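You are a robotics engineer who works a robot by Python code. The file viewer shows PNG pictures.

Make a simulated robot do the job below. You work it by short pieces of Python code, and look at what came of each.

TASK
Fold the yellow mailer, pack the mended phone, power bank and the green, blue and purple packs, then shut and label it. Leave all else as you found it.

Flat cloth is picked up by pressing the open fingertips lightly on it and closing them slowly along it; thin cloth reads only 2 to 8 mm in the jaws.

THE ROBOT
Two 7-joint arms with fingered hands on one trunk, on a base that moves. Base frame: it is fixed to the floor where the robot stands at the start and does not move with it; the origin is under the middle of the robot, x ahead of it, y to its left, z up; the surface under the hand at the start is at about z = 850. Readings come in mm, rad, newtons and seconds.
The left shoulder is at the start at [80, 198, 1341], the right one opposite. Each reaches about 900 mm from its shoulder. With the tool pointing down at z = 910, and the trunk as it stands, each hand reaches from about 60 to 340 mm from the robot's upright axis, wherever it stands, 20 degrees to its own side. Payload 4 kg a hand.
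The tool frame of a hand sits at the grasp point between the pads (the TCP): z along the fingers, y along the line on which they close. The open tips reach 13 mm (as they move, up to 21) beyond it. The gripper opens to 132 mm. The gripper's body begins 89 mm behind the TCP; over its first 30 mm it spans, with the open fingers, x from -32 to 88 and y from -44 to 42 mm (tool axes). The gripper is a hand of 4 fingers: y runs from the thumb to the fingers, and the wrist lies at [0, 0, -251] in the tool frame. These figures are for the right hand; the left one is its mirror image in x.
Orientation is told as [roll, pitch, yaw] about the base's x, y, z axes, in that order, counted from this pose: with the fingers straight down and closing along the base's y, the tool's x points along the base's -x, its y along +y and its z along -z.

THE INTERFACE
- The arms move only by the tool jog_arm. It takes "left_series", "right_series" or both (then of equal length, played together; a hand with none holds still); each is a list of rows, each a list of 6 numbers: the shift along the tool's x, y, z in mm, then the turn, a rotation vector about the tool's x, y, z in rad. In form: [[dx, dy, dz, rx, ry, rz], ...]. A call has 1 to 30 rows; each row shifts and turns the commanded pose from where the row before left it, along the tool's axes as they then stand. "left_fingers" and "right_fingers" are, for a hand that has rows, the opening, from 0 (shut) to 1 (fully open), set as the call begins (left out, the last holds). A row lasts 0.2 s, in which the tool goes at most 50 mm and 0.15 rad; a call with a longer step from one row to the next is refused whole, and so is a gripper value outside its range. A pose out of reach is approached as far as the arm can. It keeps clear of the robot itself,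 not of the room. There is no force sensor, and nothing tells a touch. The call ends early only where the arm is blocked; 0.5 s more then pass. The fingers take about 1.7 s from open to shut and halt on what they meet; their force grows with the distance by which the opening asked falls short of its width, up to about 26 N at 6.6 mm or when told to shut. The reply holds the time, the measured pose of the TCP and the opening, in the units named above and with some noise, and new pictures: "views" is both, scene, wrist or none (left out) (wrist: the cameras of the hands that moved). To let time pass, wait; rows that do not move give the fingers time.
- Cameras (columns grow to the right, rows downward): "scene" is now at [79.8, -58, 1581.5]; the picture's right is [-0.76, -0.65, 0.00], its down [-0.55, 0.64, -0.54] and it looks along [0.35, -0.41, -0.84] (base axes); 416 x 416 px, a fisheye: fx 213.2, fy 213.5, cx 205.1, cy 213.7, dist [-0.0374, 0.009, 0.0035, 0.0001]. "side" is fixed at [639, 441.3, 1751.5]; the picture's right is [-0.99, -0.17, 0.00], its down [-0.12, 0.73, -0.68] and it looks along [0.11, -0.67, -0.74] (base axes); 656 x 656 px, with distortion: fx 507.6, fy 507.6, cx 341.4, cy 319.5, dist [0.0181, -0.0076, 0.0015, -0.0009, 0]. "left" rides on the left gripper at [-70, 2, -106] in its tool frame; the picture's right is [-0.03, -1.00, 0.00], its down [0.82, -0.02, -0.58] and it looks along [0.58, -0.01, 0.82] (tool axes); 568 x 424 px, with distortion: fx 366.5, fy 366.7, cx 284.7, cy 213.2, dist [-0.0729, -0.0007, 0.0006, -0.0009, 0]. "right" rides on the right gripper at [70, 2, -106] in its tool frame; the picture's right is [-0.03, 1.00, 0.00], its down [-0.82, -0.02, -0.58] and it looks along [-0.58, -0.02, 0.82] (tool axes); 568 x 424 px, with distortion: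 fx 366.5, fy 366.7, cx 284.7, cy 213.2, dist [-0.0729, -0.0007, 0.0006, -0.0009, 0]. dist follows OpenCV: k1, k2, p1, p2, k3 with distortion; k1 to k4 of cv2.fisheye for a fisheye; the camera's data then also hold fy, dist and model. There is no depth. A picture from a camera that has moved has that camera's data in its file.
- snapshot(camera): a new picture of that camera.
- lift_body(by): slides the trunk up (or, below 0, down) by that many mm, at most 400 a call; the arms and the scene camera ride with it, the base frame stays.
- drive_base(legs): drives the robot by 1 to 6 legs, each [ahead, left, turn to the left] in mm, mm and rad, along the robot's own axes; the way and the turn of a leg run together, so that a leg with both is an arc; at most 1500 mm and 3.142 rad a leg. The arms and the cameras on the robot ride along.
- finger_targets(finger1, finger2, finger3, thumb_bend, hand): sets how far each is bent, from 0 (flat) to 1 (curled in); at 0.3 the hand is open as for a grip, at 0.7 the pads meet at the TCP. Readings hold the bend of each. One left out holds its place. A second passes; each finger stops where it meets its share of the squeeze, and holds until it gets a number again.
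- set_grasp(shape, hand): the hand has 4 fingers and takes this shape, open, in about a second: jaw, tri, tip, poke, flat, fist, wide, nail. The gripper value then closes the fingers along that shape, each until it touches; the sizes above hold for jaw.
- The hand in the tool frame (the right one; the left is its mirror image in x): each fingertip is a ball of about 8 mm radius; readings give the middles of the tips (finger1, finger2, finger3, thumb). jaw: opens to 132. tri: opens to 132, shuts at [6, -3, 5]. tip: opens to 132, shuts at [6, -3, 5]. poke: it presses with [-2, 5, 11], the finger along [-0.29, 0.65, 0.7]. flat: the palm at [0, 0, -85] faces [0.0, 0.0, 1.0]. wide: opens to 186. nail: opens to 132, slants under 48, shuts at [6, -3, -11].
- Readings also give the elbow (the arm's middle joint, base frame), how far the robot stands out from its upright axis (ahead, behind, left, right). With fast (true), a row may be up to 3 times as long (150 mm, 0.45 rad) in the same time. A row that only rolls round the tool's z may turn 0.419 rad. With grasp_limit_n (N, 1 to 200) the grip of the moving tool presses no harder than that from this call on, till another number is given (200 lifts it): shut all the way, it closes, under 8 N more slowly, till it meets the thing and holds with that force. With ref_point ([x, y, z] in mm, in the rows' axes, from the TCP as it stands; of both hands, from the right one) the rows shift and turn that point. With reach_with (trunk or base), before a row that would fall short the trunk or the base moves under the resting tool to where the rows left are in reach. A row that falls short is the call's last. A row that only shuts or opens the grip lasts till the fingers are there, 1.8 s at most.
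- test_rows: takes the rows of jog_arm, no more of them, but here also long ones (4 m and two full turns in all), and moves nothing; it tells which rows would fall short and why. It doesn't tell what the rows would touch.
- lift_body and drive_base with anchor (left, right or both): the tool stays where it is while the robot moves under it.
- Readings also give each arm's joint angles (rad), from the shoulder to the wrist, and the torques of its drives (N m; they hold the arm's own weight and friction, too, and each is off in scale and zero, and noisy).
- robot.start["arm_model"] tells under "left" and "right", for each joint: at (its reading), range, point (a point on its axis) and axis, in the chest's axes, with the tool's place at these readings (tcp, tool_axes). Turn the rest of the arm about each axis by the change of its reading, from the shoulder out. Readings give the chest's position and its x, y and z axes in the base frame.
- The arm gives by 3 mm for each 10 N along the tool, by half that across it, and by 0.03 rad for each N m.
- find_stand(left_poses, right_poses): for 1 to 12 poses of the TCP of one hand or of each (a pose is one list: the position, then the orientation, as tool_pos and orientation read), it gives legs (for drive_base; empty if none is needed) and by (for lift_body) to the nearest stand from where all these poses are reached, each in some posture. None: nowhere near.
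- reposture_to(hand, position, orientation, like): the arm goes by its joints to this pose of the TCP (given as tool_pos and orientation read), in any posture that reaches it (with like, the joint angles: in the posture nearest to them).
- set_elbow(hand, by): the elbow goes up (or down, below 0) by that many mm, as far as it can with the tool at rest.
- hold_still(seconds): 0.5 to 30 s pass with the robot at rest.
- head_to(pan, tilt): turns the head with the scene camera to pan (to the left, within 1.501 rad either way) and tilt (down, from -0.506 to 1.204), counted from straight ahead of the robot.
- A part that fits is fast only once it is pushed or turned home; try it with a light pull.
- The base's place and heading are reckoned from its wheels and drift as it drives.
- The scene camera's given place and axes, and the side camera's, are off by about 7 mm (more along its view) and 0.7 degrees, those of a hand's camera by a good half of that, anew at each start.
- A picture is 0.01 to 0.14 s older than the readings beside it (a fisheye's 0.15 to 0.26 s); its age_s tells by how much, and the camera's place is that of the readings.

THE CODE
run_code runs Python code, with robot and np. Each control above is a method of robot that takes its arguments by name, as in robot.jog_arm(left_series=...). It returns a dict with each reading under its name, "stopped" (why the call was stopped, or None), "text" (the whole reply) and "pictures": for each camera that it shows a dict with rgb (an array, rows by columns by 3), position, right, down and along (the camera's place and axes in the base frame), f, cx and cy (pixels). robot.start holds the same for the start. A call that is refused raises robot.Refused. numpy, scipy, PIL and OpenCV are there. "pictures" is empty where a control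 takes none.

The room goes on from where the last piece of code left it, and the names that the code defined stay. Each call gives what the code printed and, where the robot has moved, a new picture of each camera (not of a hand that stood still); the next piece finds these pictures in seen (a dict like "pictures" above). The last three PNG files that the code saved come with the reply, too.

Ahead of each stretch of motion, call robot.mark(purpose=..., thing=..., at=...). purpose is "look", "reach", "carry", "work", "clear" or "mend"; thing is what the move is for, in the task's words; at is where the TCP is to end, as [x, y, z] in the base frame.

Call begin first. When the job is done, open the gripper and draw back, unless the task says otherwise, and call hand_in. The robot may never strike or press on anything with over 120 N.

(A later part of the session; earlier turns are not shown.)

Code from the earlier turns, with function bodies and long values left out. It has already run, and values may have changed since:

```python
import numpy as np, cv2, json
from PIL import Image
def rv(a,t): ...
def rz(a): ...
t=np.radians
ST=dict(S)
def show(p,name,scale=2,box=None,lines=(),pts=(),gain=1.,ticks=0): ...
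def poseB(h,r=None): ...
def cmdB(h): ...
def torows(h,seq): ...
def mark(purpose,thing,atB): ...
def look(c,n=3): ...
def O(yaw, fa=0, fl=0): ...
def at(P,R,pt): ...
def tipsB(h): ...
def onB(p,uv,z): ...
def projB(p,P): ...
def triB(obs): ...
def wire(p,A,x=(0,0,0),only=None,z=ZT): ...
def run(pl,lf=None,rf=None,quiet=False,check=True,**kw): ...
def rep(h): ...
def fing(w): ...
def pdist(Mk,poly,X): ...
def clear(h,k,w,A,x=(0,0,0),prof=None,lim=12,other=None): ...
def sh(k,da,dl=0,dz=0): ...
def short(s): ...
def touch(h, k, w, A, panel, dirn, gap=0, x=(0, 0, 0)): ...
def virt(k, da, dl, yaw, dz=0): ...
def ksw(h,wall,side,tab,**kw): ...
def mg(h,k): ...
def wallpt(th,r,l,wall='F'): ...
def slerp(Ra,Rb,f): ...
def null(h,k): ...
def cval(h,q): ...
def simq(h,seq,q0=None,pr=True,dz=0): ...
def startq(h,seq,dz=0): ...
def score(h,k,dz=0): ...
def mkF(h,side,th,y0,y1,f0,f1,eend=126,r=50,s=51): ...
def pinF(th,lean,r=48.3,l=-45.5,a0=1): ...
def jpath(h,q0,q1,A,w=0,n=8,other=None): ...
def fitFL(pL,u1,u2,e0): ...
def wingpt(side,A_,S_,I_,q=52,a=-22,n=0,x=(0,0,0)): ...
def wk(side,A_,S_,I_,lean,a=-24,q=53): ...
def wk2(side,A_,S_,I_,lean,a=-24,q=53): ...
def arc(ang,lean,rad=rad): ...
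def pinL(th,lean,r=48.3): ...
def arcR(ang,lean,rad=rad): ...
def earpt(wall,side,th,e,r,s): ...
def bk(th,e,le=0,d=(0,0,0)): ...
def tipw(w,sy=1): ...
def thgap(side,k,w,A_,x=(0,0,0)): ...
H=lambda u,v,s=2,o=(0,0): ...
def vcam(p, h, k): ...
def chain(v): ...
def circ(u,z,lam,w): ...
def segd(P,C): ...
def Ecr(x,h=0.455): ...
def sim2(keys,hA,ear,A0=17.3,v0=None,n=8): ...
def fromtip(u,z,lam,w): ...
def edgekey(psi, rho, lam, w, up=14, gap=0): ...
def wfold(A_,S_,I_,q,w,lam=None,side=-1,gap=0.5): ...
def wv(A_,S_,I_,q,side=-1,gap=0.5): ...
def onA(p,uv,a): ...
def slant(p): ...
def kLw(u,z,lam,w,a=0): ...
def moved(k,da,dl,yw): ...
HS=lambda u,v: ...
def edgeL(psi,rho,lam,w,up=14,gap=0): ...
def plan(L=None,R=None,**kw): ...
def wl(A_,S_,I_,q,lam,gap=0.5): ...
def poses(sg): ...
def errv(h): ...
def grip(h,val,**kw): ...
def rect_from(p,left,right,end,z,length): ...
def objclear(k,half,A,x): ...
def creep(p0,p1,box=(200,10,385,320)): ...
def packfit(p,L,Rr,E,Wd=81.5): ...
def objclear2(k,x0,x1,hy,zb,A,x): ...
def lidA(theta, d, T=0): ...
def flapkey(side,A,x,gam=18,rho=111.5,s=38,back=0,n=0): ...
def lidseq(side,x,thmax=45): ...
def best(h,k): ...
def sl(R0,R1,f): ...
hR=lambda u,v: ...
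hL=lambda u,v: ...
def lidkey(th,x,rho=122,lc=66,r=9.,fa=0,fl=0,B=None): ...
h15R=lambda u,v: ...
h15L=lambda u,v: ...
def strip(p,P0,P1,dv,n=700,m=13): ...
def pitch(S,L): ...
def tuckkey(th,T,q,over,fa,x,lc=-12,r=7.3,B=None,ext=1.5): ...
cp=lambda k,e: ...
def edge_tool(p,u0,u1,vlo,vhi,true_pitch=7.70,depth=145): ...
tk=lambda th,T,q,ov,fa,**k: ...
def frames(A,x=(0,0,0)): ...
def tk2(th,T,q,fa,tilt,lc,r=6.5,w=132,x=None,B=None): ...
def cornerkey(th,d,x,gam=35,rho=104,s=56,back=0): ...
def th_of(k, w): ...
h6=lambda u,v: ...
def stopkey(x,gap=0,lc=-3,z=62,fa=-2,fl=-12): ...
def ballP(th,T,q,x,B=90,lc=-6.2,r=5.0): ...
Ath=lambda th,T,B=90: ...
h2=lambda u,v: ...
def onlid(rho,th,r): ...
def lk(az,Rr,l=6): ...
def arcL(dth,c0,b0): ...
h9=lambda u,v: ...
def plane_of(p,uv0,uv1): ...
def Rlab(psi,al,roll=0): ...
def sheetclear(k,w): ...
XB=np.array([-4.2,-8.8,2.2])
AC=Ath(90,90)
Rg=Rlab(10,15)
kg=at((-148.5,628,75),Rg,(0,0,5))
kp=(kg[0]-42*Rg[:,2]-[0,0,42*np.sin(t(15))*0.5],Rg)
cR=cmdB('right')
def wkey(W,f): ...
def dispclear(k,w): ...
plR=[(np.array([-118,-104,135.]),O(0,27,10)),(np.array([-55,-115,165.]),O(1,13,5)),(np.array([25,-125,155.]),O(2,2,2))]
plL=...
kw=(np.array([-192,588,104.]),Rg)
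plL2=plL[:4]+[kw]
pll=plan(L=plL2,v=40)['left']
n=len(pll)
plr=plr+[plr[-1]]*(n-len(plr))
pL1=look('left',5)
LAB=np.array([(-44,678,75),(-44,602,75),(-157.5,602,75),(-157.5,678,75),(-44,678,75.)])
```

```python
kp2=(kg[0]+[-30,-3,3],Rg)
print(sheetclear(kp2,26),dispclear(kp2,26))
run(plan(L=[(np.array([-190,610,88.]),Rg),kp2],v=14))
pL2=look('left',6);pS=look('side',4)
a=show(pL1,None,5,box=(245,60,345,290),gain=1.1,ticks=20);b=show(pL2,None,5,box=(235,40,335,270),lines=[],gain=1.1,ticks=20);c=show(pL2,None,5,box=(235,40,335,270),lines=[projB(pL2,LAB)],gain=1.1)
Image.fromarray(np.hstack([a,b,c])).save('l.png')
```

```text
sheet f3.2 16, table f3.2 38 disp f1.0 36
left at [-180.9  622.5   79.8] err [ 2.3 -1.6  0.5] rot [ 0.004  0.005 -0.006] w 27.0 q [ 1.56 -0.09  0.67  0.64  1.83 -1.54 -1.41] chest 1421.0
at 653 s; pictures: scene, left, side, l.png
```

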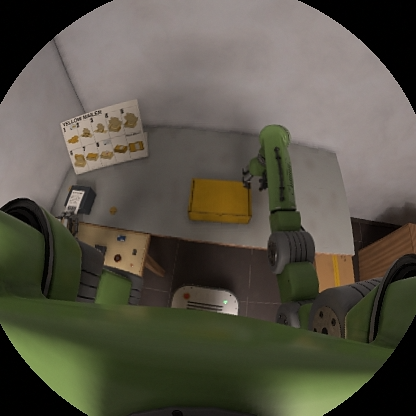

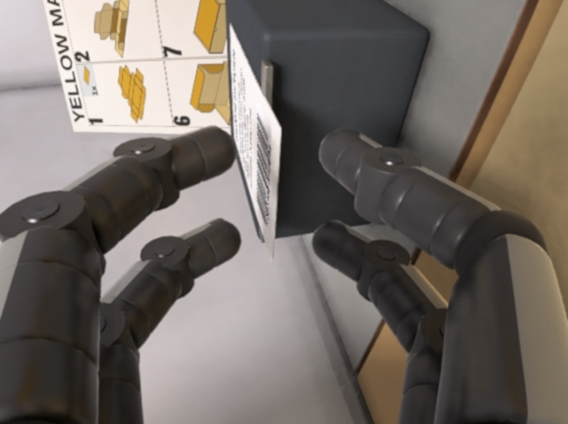

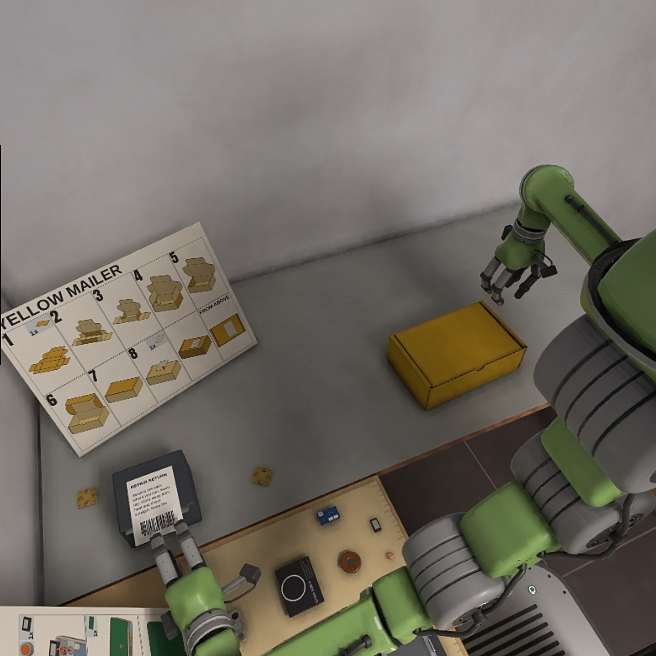

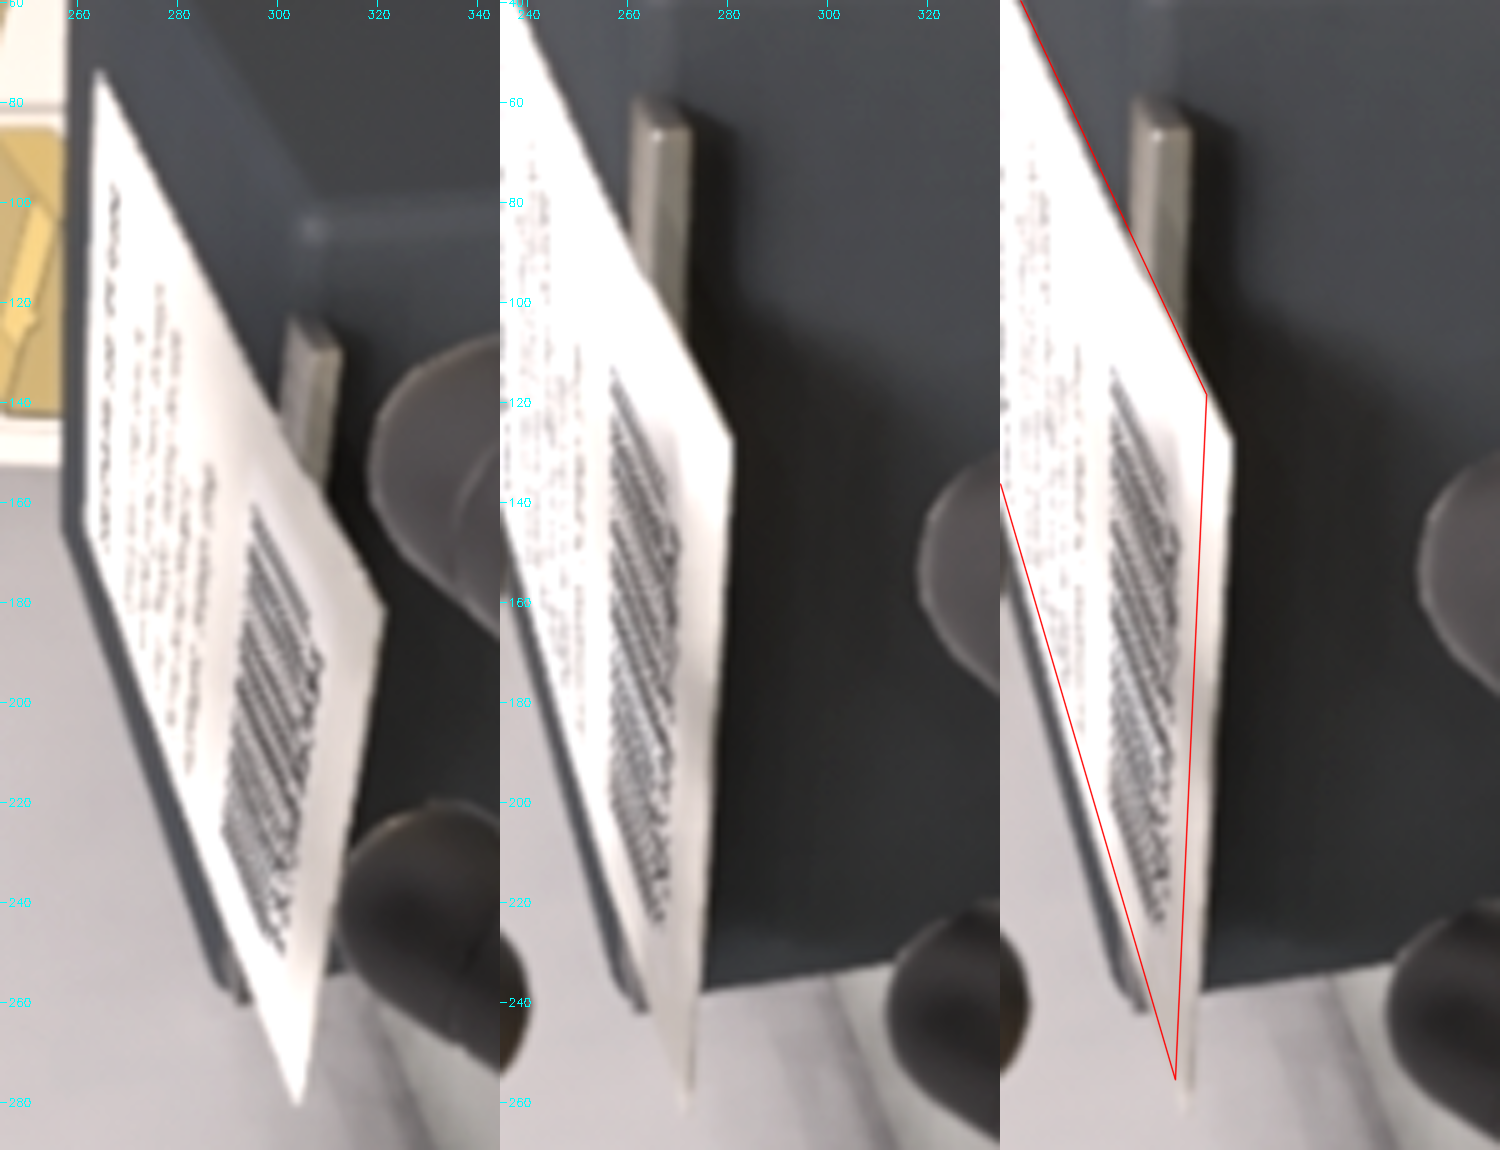

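```python
h1=lambda u,v:H(u,v,5,(245,60));h2_=lambda u,v:H(u-500,v,5,(235,40))
for nm,a_,b_ in (('near right',(387,608),(735,437)),('near left',(297,1106),(686,1112)),('bar right front',(340,352),(690,132)),('bar left',(243,1003),(640,1012))):
    print(nm,triB([(pL1,h1(*a_)),(pL2,h2_(*b_))]))
print('far right',triB([(pL1,h1(98,68)),(pL2,(229.5,22))]))
for z in (73,74,75): print(z,onB(pL2,h2_(735,437),z)[0].round(1),onB(pL2,h2_(686,1112),z)[0].round(1))
print(np.round(tipsB('left'),1))
```

```text
near right (array([-155.8,  607. ,   72.6]), [array([ 0.9, -0.7]), array([-1.1,  0.9])])
near left (array([-153.2,  689.8,   72.7]), [array([ 0.3, -0.5]), array([-0.3,  0.6])])
bar right front (array([-133.3,  593.7,   71.3]), [array([ 1.1, -0.7]), array([-1.3,  0.9])])
bar left (array([-126.1,  704. ,   71.2]), [array([-0.1,  0.2]), array([ 0.2, -0.3])])
far right (array([-44.5, 603.7,  75.2]), [array([ 0.6, -0.4]), array([-0.7,  0.5])])
73 [-158.5  605.1   73. ] [-155.   686.9   73. ]
74 [-161.9  602.9   74. ] [-158.6  682.1   74. ]
75 [-165.4  600.7   75. ] [-162.2  677.4   75. ]
[[-167.7  606.9   98.6]
 [-174.3  642.4   98.7]
 [-184.9  640.8   58.9]
 [-178.2  603.4   57.7]]
at 653 s; pictures: none, as the robot has not moved
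```

```python
P,Rr=poseB('left');g=fing(27)
pts=[P+Rr@np.array([x,gg[0],gg[1]]) for x in (-18,18) for gg in g]
show(pS,'s.png',12,box=(125,500,215,590),pts=projB(pS,np.array(pts)),gain=1.3)
h9=lambda u,v:np.array(H(u,v,9,(100,440)))
print(triB([(pS,h9(766,778)),(pL2,h2_(735,437))]),triB([(pS,h9(320,958)),(pL2,h2_(686,1112))]))
print(triB([(pS,h9(645,229)),(pL2,(229.5,22))]),triB([(pS,h9(800,640)),(pL2,h2_(690,132))]))
```

```text
(array([-158. ,  603.9,   73.3]), [array([-0.5,  0.8]), array([-0.9, -3.6])]) (array([-158.6,  679.7,   74.7]), [array([-0.4,  1. ]), array([-1.2, -2.7])])
(array([-43.8, 603. ,  74.8]), [array([-0.3,  0.2]), array([-0.2, -1.2])]) (array([-133.9,  592.7,   71. ]), [array([-0.2,  0.2]), array([-0.1, -0.9])])
at 653 s; pictures: s.png
```

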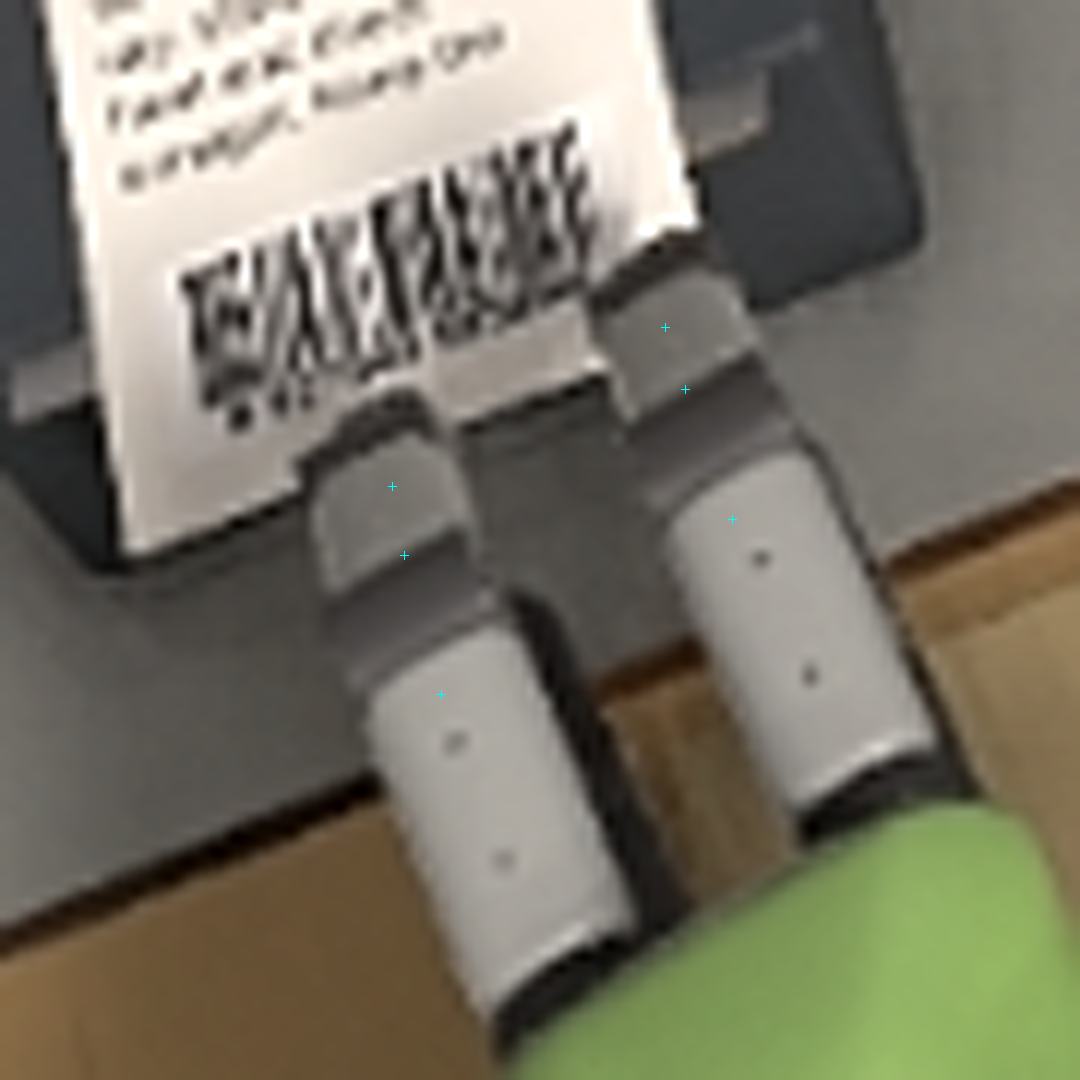

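```python
eL=np.array([1.6,-1.4,0.3])
kg=at((-148,632,74),Rg,(0,0,5));print(sheetclear(kg,26),dispclear(kg,20),dispclear(kg,0))
mark('reach','label',kg[0])
run(plan(L=[cp(kg,eL)],v=12),lf=18/132)
grip('left',0.,grasp_limit_n=10);rep('left');print(np.round(tipsB('left'),1))
pL=look('left',4);pS=look('side',4)
show(pL,'l.png',3,box=(160,0,400,330),gain=1.1)
show(pS,'s.png',8,box=(100,440,225,580),gain=1.2)
```

```text
sheet block 13, table f3.2 34 disp th.0 8 disp f1.0 4
left at [-154.9  631.7   76.4] err [-0.5 -0.9  1.4] rot [-0.002  0.006  0.003] w 18.3 q [ 1.5  -0.03  0.63  0.61  1.83 -1.45 -1.44] chest 1421.0
left w 0.1 [[-17.8, 6.5, 5.2], [18.2, 5.9, 4.6], [18.0, -5.8, 5.7], [-19.4, -6.5, 4.9]] t 656.1
left at [-154.8  631.7   76.7] err [-0.4 -0.8  1.7] rot [-0.002  0.004  0.003] w 0.1 q [ 1.5  -0.03  0.63  0.61  1.83 -1.46 -1.44] chest 1421.0
[[-145.   615.4   81.6]
 [-152.1  650.7   81.2]
 [-154.   650.1   69.6]
 [-148.4  613.2   69.2]]
at 656 s; pictures: scene, left, side, l.png, s.png
```

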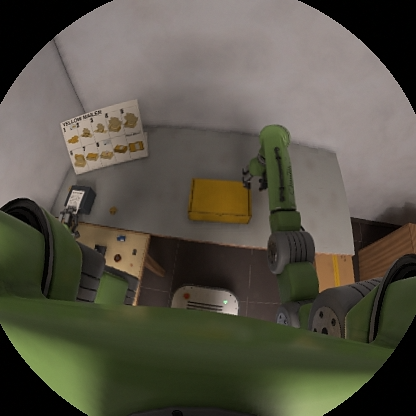

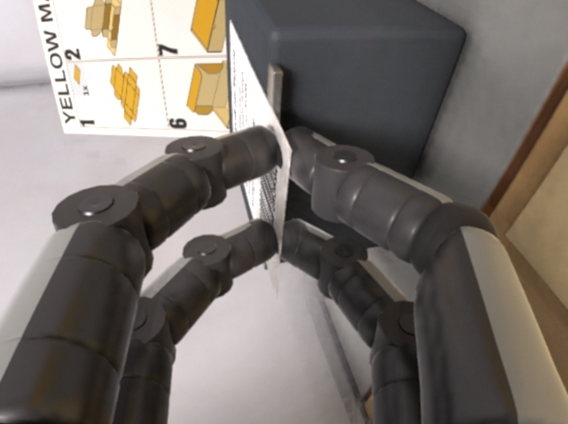

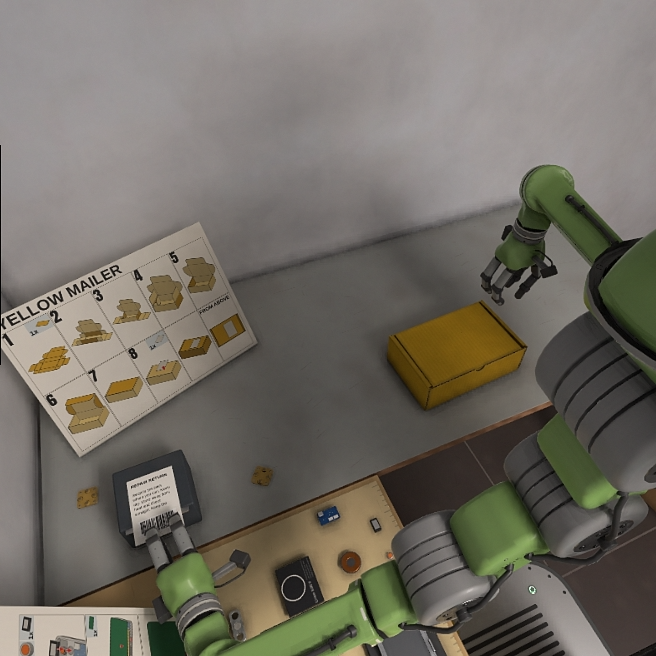

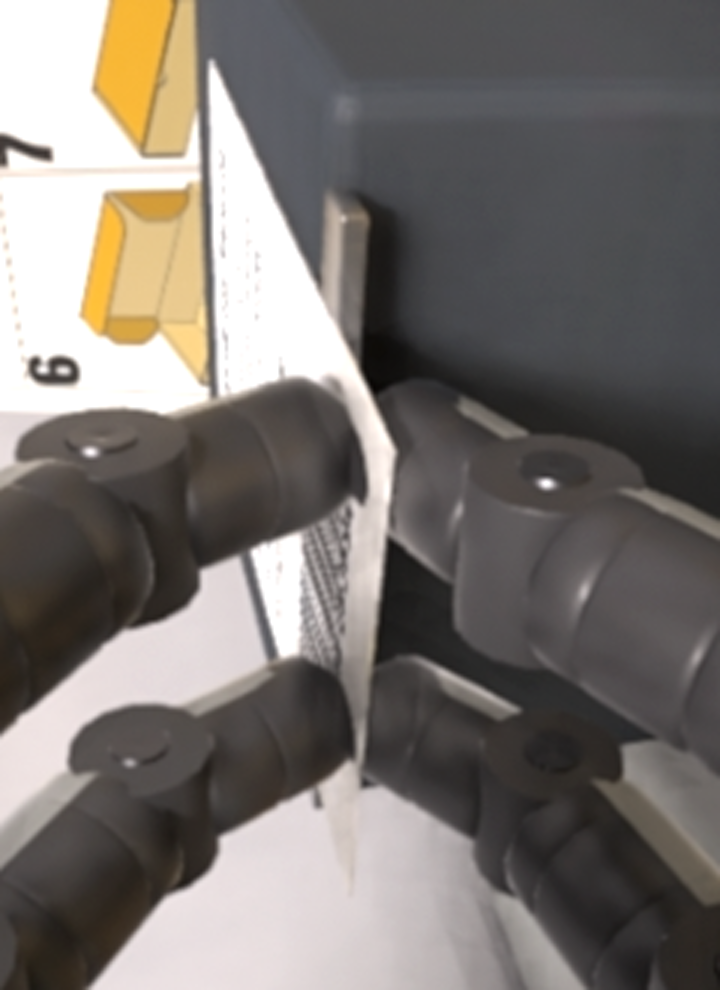

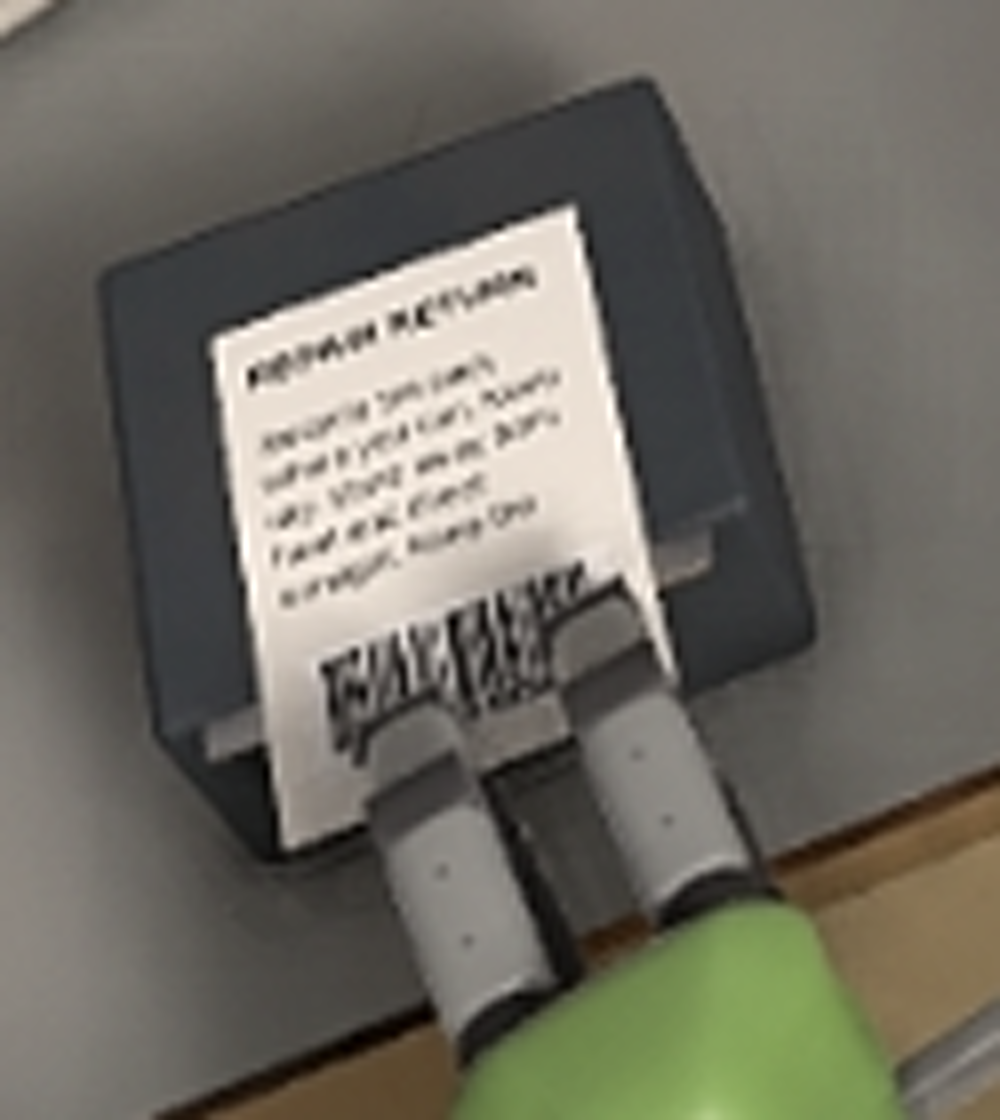

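```python
cL=cmdB('left');pin0=cL[0]+cL[1]@np.array([0,0,5.]);Rl0=cL[1].copy();pS0=pS
ry_=lambda d:rv(np.array([0,1.,0]),t(d))
def peel(da,dz,dp,dl=0): return at(pin0+[da,dl,dz],ry_(dp)@Rl0,(0,0,5))
mark('work','label',peel(3,14,3)[0])
run(plan(L=[peel(3,14,3)],v=4))
pL=look('left',4);pS=look('side',4)
show(pL,'l.png',3,box=(160,0,400,330),gain=1.0)
show(pS,'s.png',8,box=(100,440,225,580),gain=1.2);print(ST['left_fingertips'])
```

```text
left at [-153.9  632.1   90. ] err [-2.6 -0.4  0.8] rot [ 0.002 -0.002  0.004] w 0.1 q [ 1.48 -0.1   0.71  0.68  1.75 -1.44 -1.36] chest 1419.9
[[-17.4, 4.8, 5.5], [18.2, 5.9, 4.6], [17.4, -5.4, 4.7], [-19.6, -6.1, 3.8]]
at 658 s; pictures: scene, left, side, l.png, s.png
```

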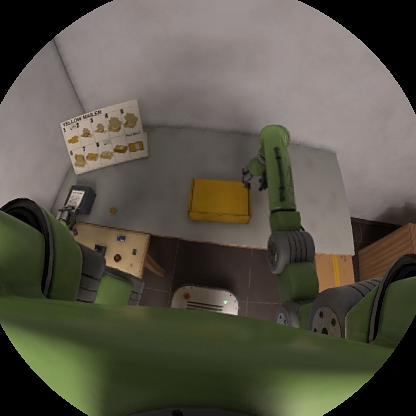

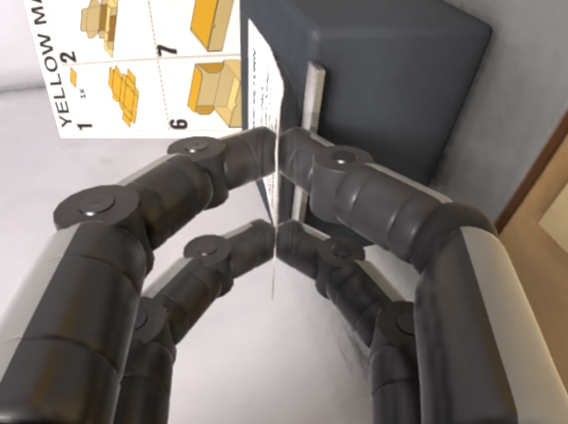

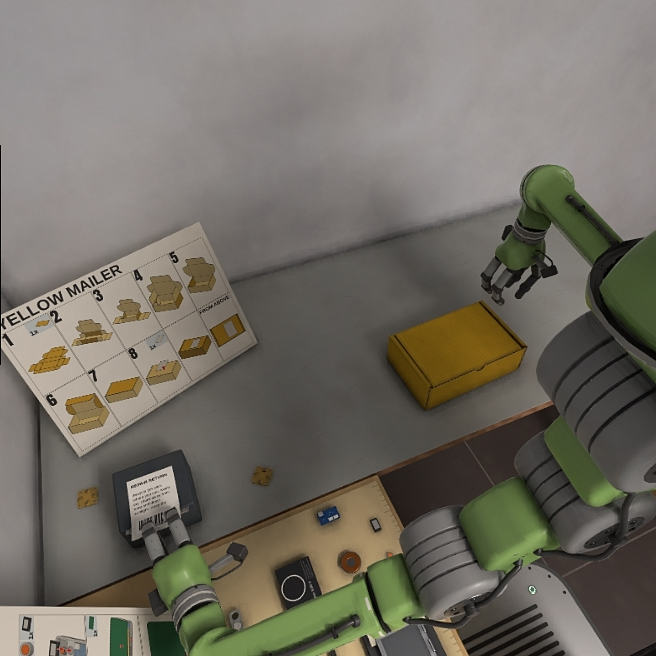

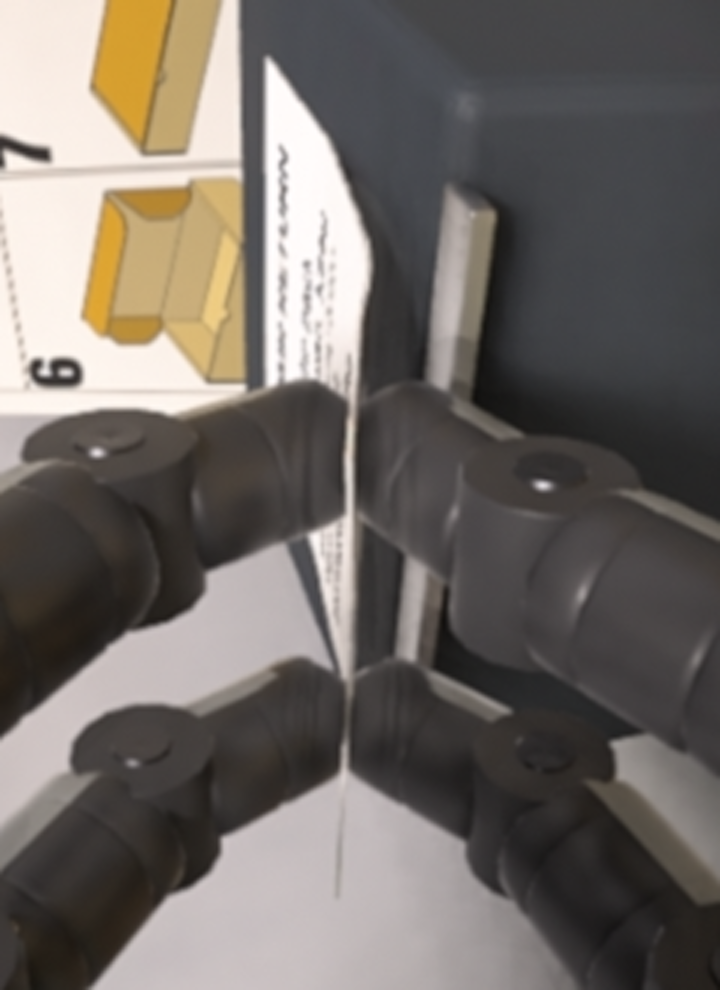

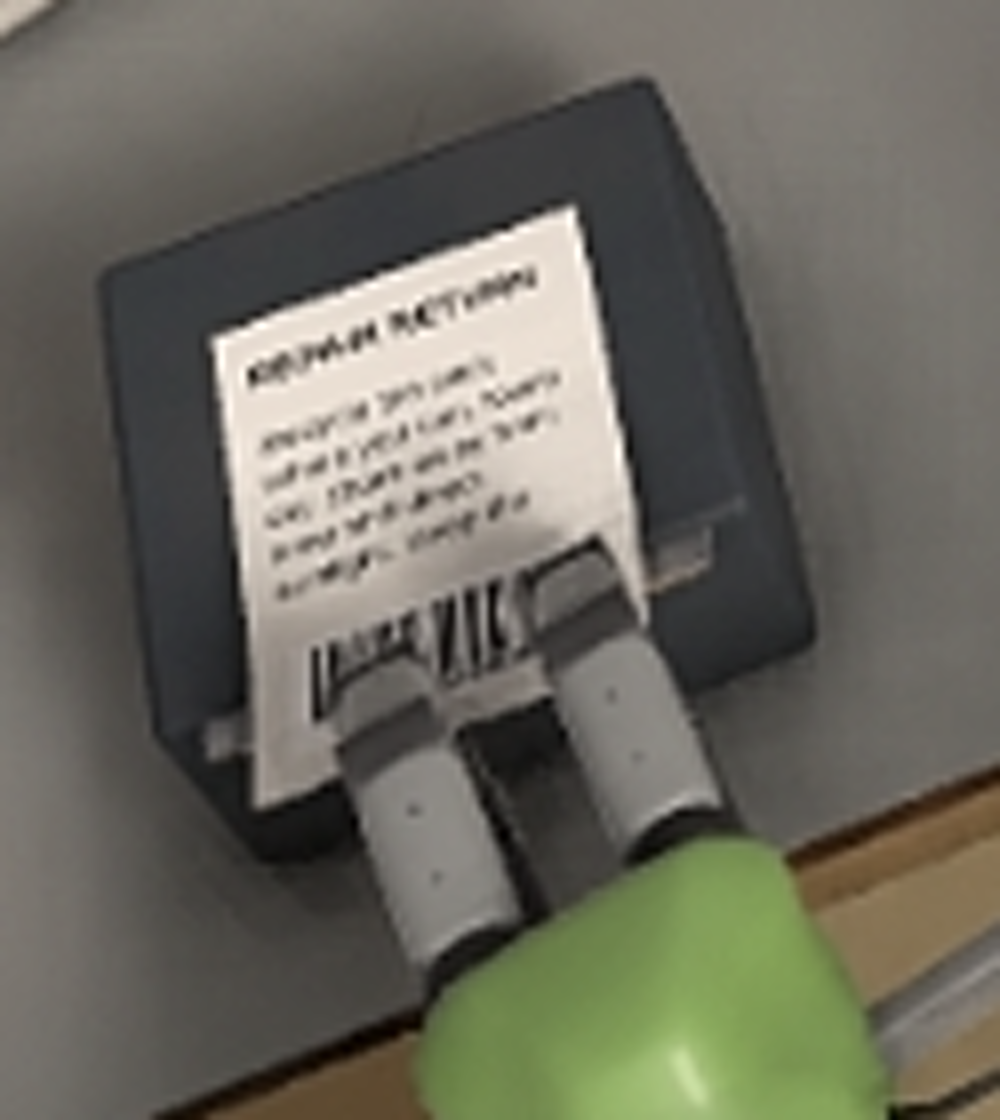

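```python
run(plan(L=[peel(9,32,7),peel(17,55,10),peel(18,78,6,-4)],v=8))
pL=look('left',4);pS=look('side',4)
show(pL,'l.png',2.5,gain=1.0)
show(pS,'s.png',7,box=(80,420,225,580),gain=1.2);print(ST['left_fingertips'])
```

```text
left at [-136.   626.5  154. ] err [ 0.2 -2.1  0.5] rot [ 0.     0.005 -0.004] w 0.1 q [ 1.43 -0.26  0.93  0.84  1.62 -1.45 -1.1 ] chest 1420.1
[[-17.4, 4.8, 5.5], [18.2, 5.9, 4.6], [17.4, -5.4, 4.7], [-19.6, -6.1, 3.8]]
at 661 s; pictures: scene, left, side, l.png, s.png
```

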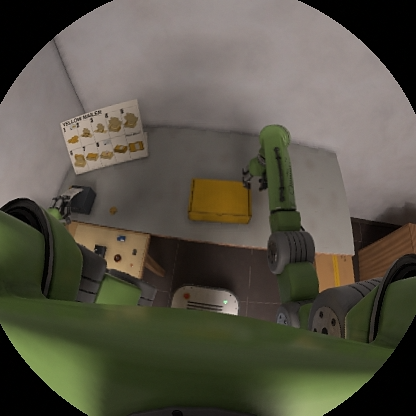

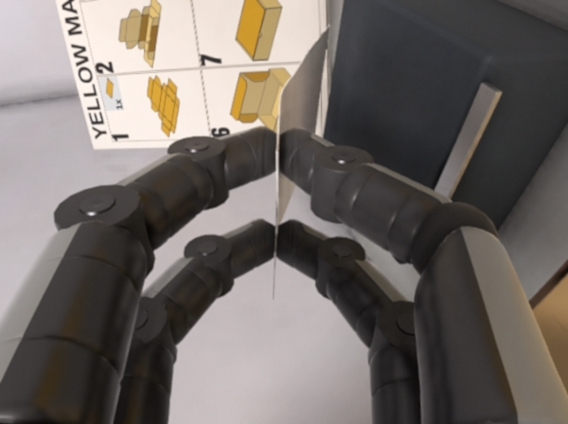

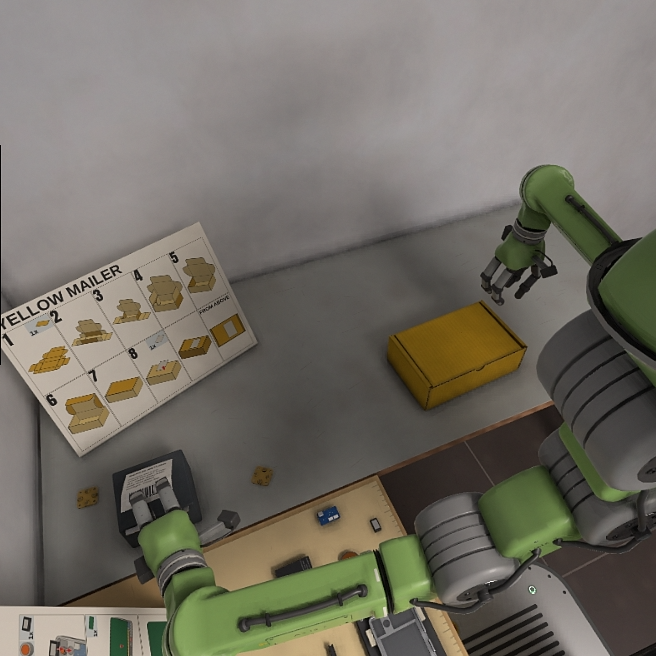

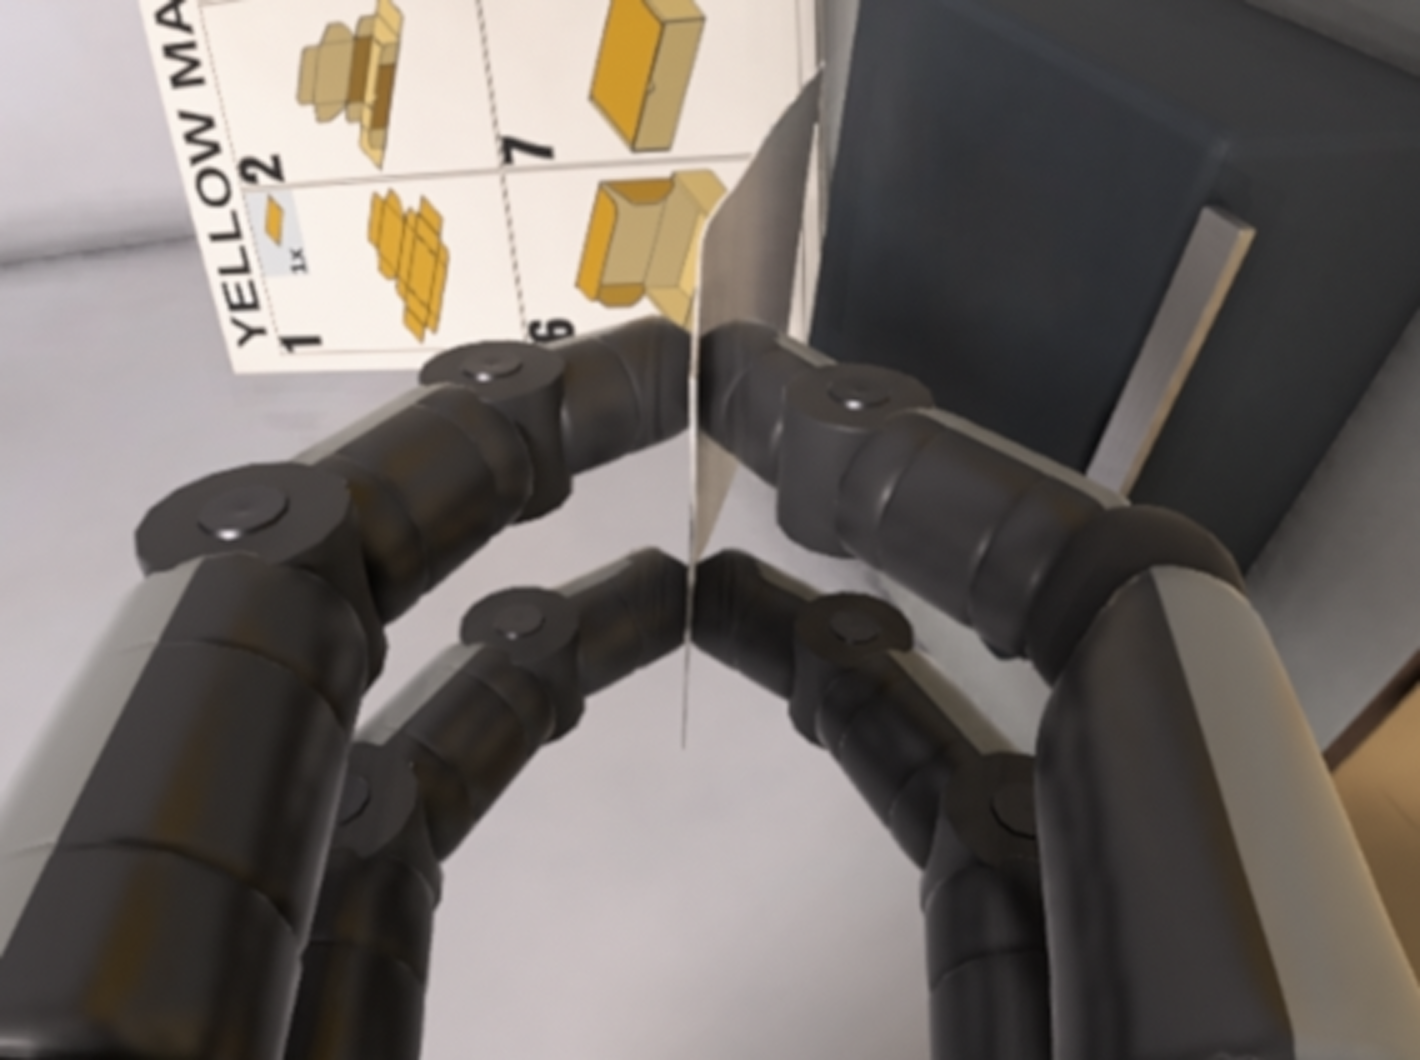

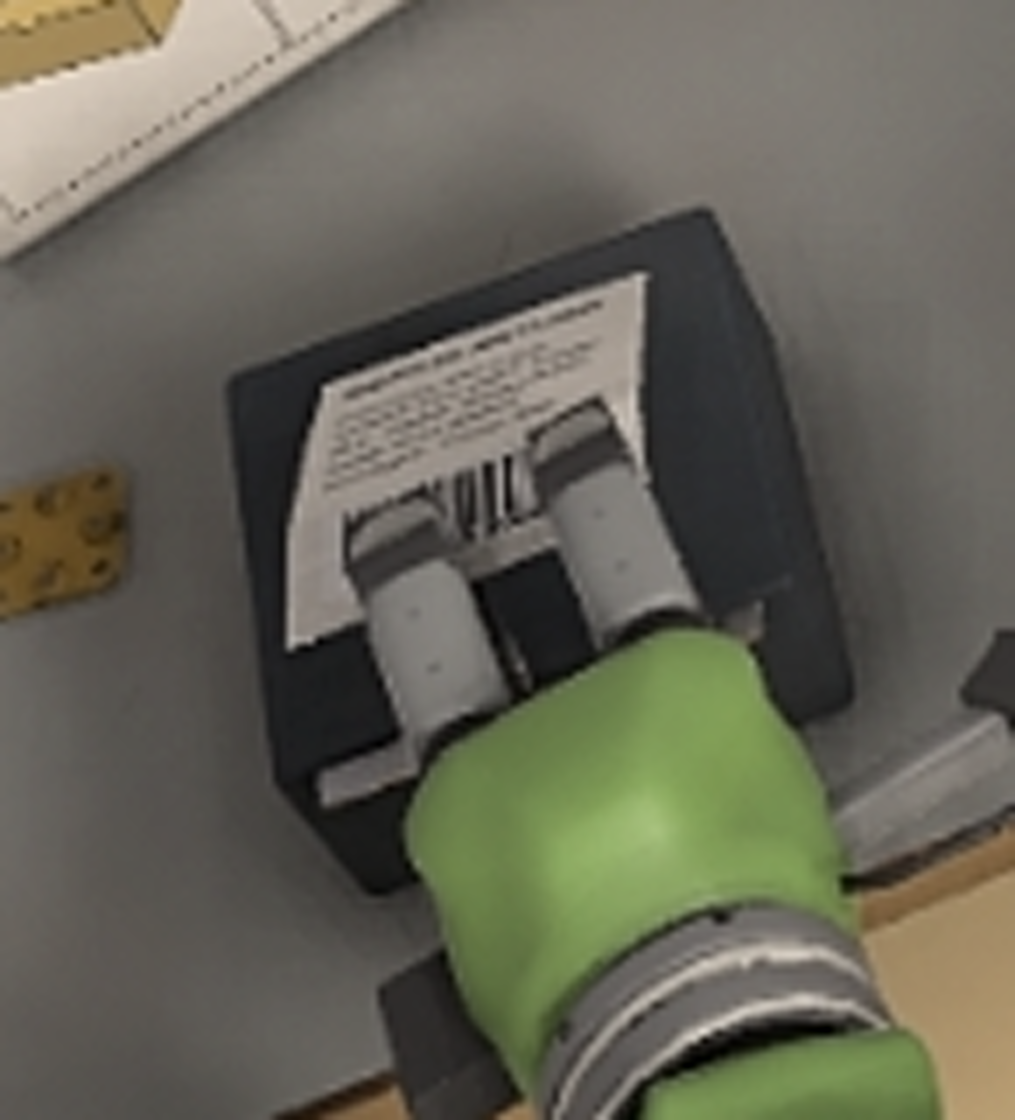

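```python
h7=lambda u,v:H(u,v,7,(80,420));h25=lambda u,v:H(u,v,2.5)
P,Rr=poseB('left')
fr,e=triB([(pS,h7(648,273)),(pL,h25(825,62))]);nl,e2=triB([(pS,h7(288,650)),(pL,h25(684,748))]);fl_=onB(pS,h7(325,383),fr[2])[0]
print(fr,e,nl,e2,fl_.round(1),np.linalg.norm(fr-fl_));print('tool',[(Rr.T@(x-P)).round(1) for x in (fr,fl_,nl)],'pinch',(P+5*Rr[:,2]).round(1))
pR=look('right',4)
show(pS,'s.png',6,box=(380,285,540,420),lines=wire(pS,AC,XB,only=['Lid','F','AL','AR'],z=0.35),gain=1.3)
show(pR,'r.png',3,box=(240,0,568,260),lines=wire(pR,AC,XB,only=['Lid','AR'],z=0.35),gain=1.2)
```

```text
[-44.6 597.1  94.1] [array([-0.5,  0.4]), array([-0.3, -2.1])] [-139.6  674.2  155.2] [array([-0.2,  0.9]), array([-1.9, -2.4])] [-41.7 671.9  94.1] 74.89940191816294
tool [array([-45.5, -24.3, 100.7]), array([ 27.7, -20. , 115.7]), array([47.7,  1.9,  4.1])] pinch [-131.4  627.3  152.2]
at 661 s; pictures: s.png, r.png
```

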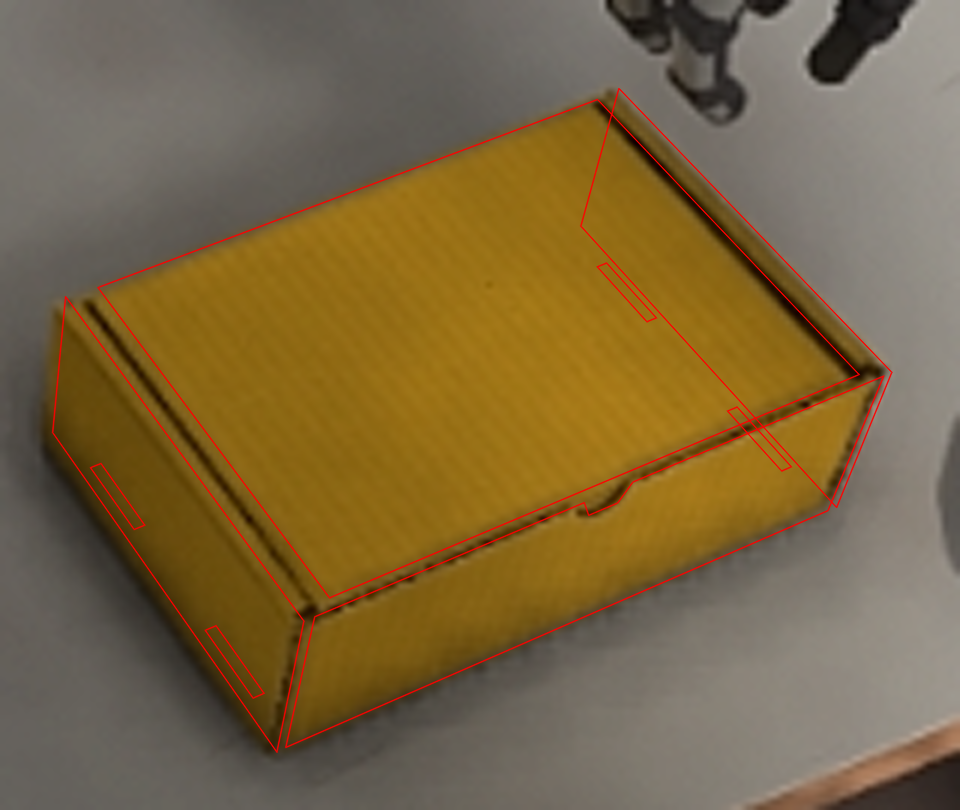

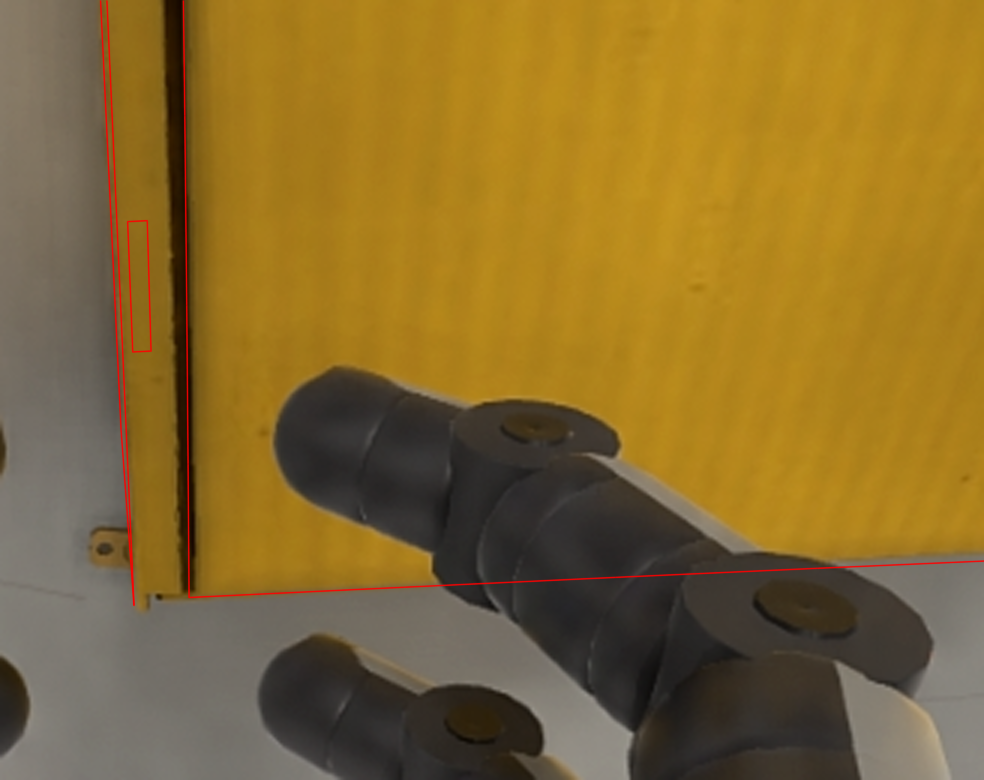

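```python
XB=np.array([-4.8,-8.,2.1]);Bq=lambda a,l,z:rz(t(XB[2]))@np.array([a,l,z])+np.r_[XB[:2],0]
def Rh(pitch,yaw): return rz(t(yaw))@ry_(pitch-15)@Rl0
def pk(P,pitch,yaw): return at(P,Rh(pitch,yaw),(0,0,5))
def faredge(k,dro=-22.5): return k[0]+k[1]@np.array([[-45.5,-24.3,100.7],[27.7,-20,115.7]]).T.T.T
kh=pk(Bq(57-97,-26.9,79.4+58),12,2.6)
for name,ks in (('A',[pk((-95,560,165),18,2),pk((-30,440,160),12,8),pk((10,290,155),10,8),pk((0,130,152),10,4),kh]),
                ('B',[pk((-95,560,165),18,5),pk((-30,470,160),12,22),pk((10,340,155),10,22),pk((0,150,152),10,10),kh]),
                ('C',[pk((-80,540,165),14,-4),pk((-10,400,150),5,-4),pk((30,260,145),5,-4),pk((10,110,145),8,0),kh])):
    pl=plan(L=ks,v=38)['left'];print(name,len(pl));simq('left',pl)
    Fe=np.array([k[0]+k[1]@np.array([-9,-22.5,108]) for k in pl]);print('   far edge',Fe[::2].round(0).tolist())
print(pS['position']);h=lambda u,v:onB(pS,(u,v),0)[0].round(0);print('sheet bottom',h(82,456),h(257,343))
```

```text
A 21
left margin 0.46 0.52 0.59 0.53 0.45 0.39 0.34 0.30 0.30 0.65 0.53 0.48 0.48 0.54 0.49 0.49 0.47 0.52 0.49 0.53 0.47 
   body 157 140 122 106 92 82 76 74 79 128 143 154 163 172 183 192 198 202 203 203 201 
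   end [-1.08 -0.06  0.02  1.59 -0.9  -1.58  2.01]
   far edge [[-38.0, 627.0, 97.0], [-4.0, 570.0, 112.0], [35.0, 513.0, 115.0], [67.0, 453.0, 116.0], [93.0, 384.0, 115.0], [106.0, 313.0, 115.0], [104.0, 237.0, 114.0], [98.0, 161.0, 112.0], [87.0, 89.0, 108.0], [67.0, 18.0, 100.0], [52.0, -25.0, 94.0]]
B 21
left margin 0.46 0.52 0.58 0.46 0.39 0.29 0.60 0.65 0.53 0.53 0.58 0.55 0.55 0.58 0.61 0.59 0.63 0.63 0.60 0.63 0.60 
   body 155 135 115 95 82 71 114 135 149 154 156 164 172 179 186 194 199 203 205 205 204 
   end [-1.08 -0.12  0.14  1.52 -0.9  -1.57  2.02]
   far edge [[-38.0, 628.0, 97.0], [-4.0, 575.0, 112.0], [39.0, 535.0, 115.0], [71.0, 482.0, 116.0], [95.0, 411.0, 115.0], [99.0, 335.0, 114.0], [98.0, 254.0, 113.0], [95.0, 173.0, 112.0], [84.0, 97.0, 107.0], [66.0, 21.0, 99.0], [52.0, -25.0, 94.0]]
C 21
left margin 0.46 0.50 0.56 0.63 0.58 0.53 0.50 0.47 0.44 0.44 0.50 0.35 0.47 0.50 0.45 0.46 0.47 0.55 0.55 0.59 0.60 
   body 158 146 134 123 111 102 96 92 89 93 107 140 156 165 178 188 196 201 204 204 204 
   end [-1.08 -0.12  0.14  1.52 -0.9  -1.57  2.02]
   far edge [[-36.0, 626.0, 97.0], [3.0, 561.0, 115.0], [42.0, 495.0, 120.0], [78.0, 430.0, 118.0], [106.0, 362.0, 117.0], [128.0, 291.0, 114.0], [128.0, 220.0, 112.0], [116.0, 151.0, 110.0], [99.0, 82.0, 106.0], [72.0, 15.0, 99.0], [52.0, -25.0, 94.0]]
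[ 647.01421706  435.57960192 1744.91303406]
sheet bottom [ 90. 764.   0.] [228. 373.  -0.]
at 661 s; pictures: none, as the robot has not moved
```

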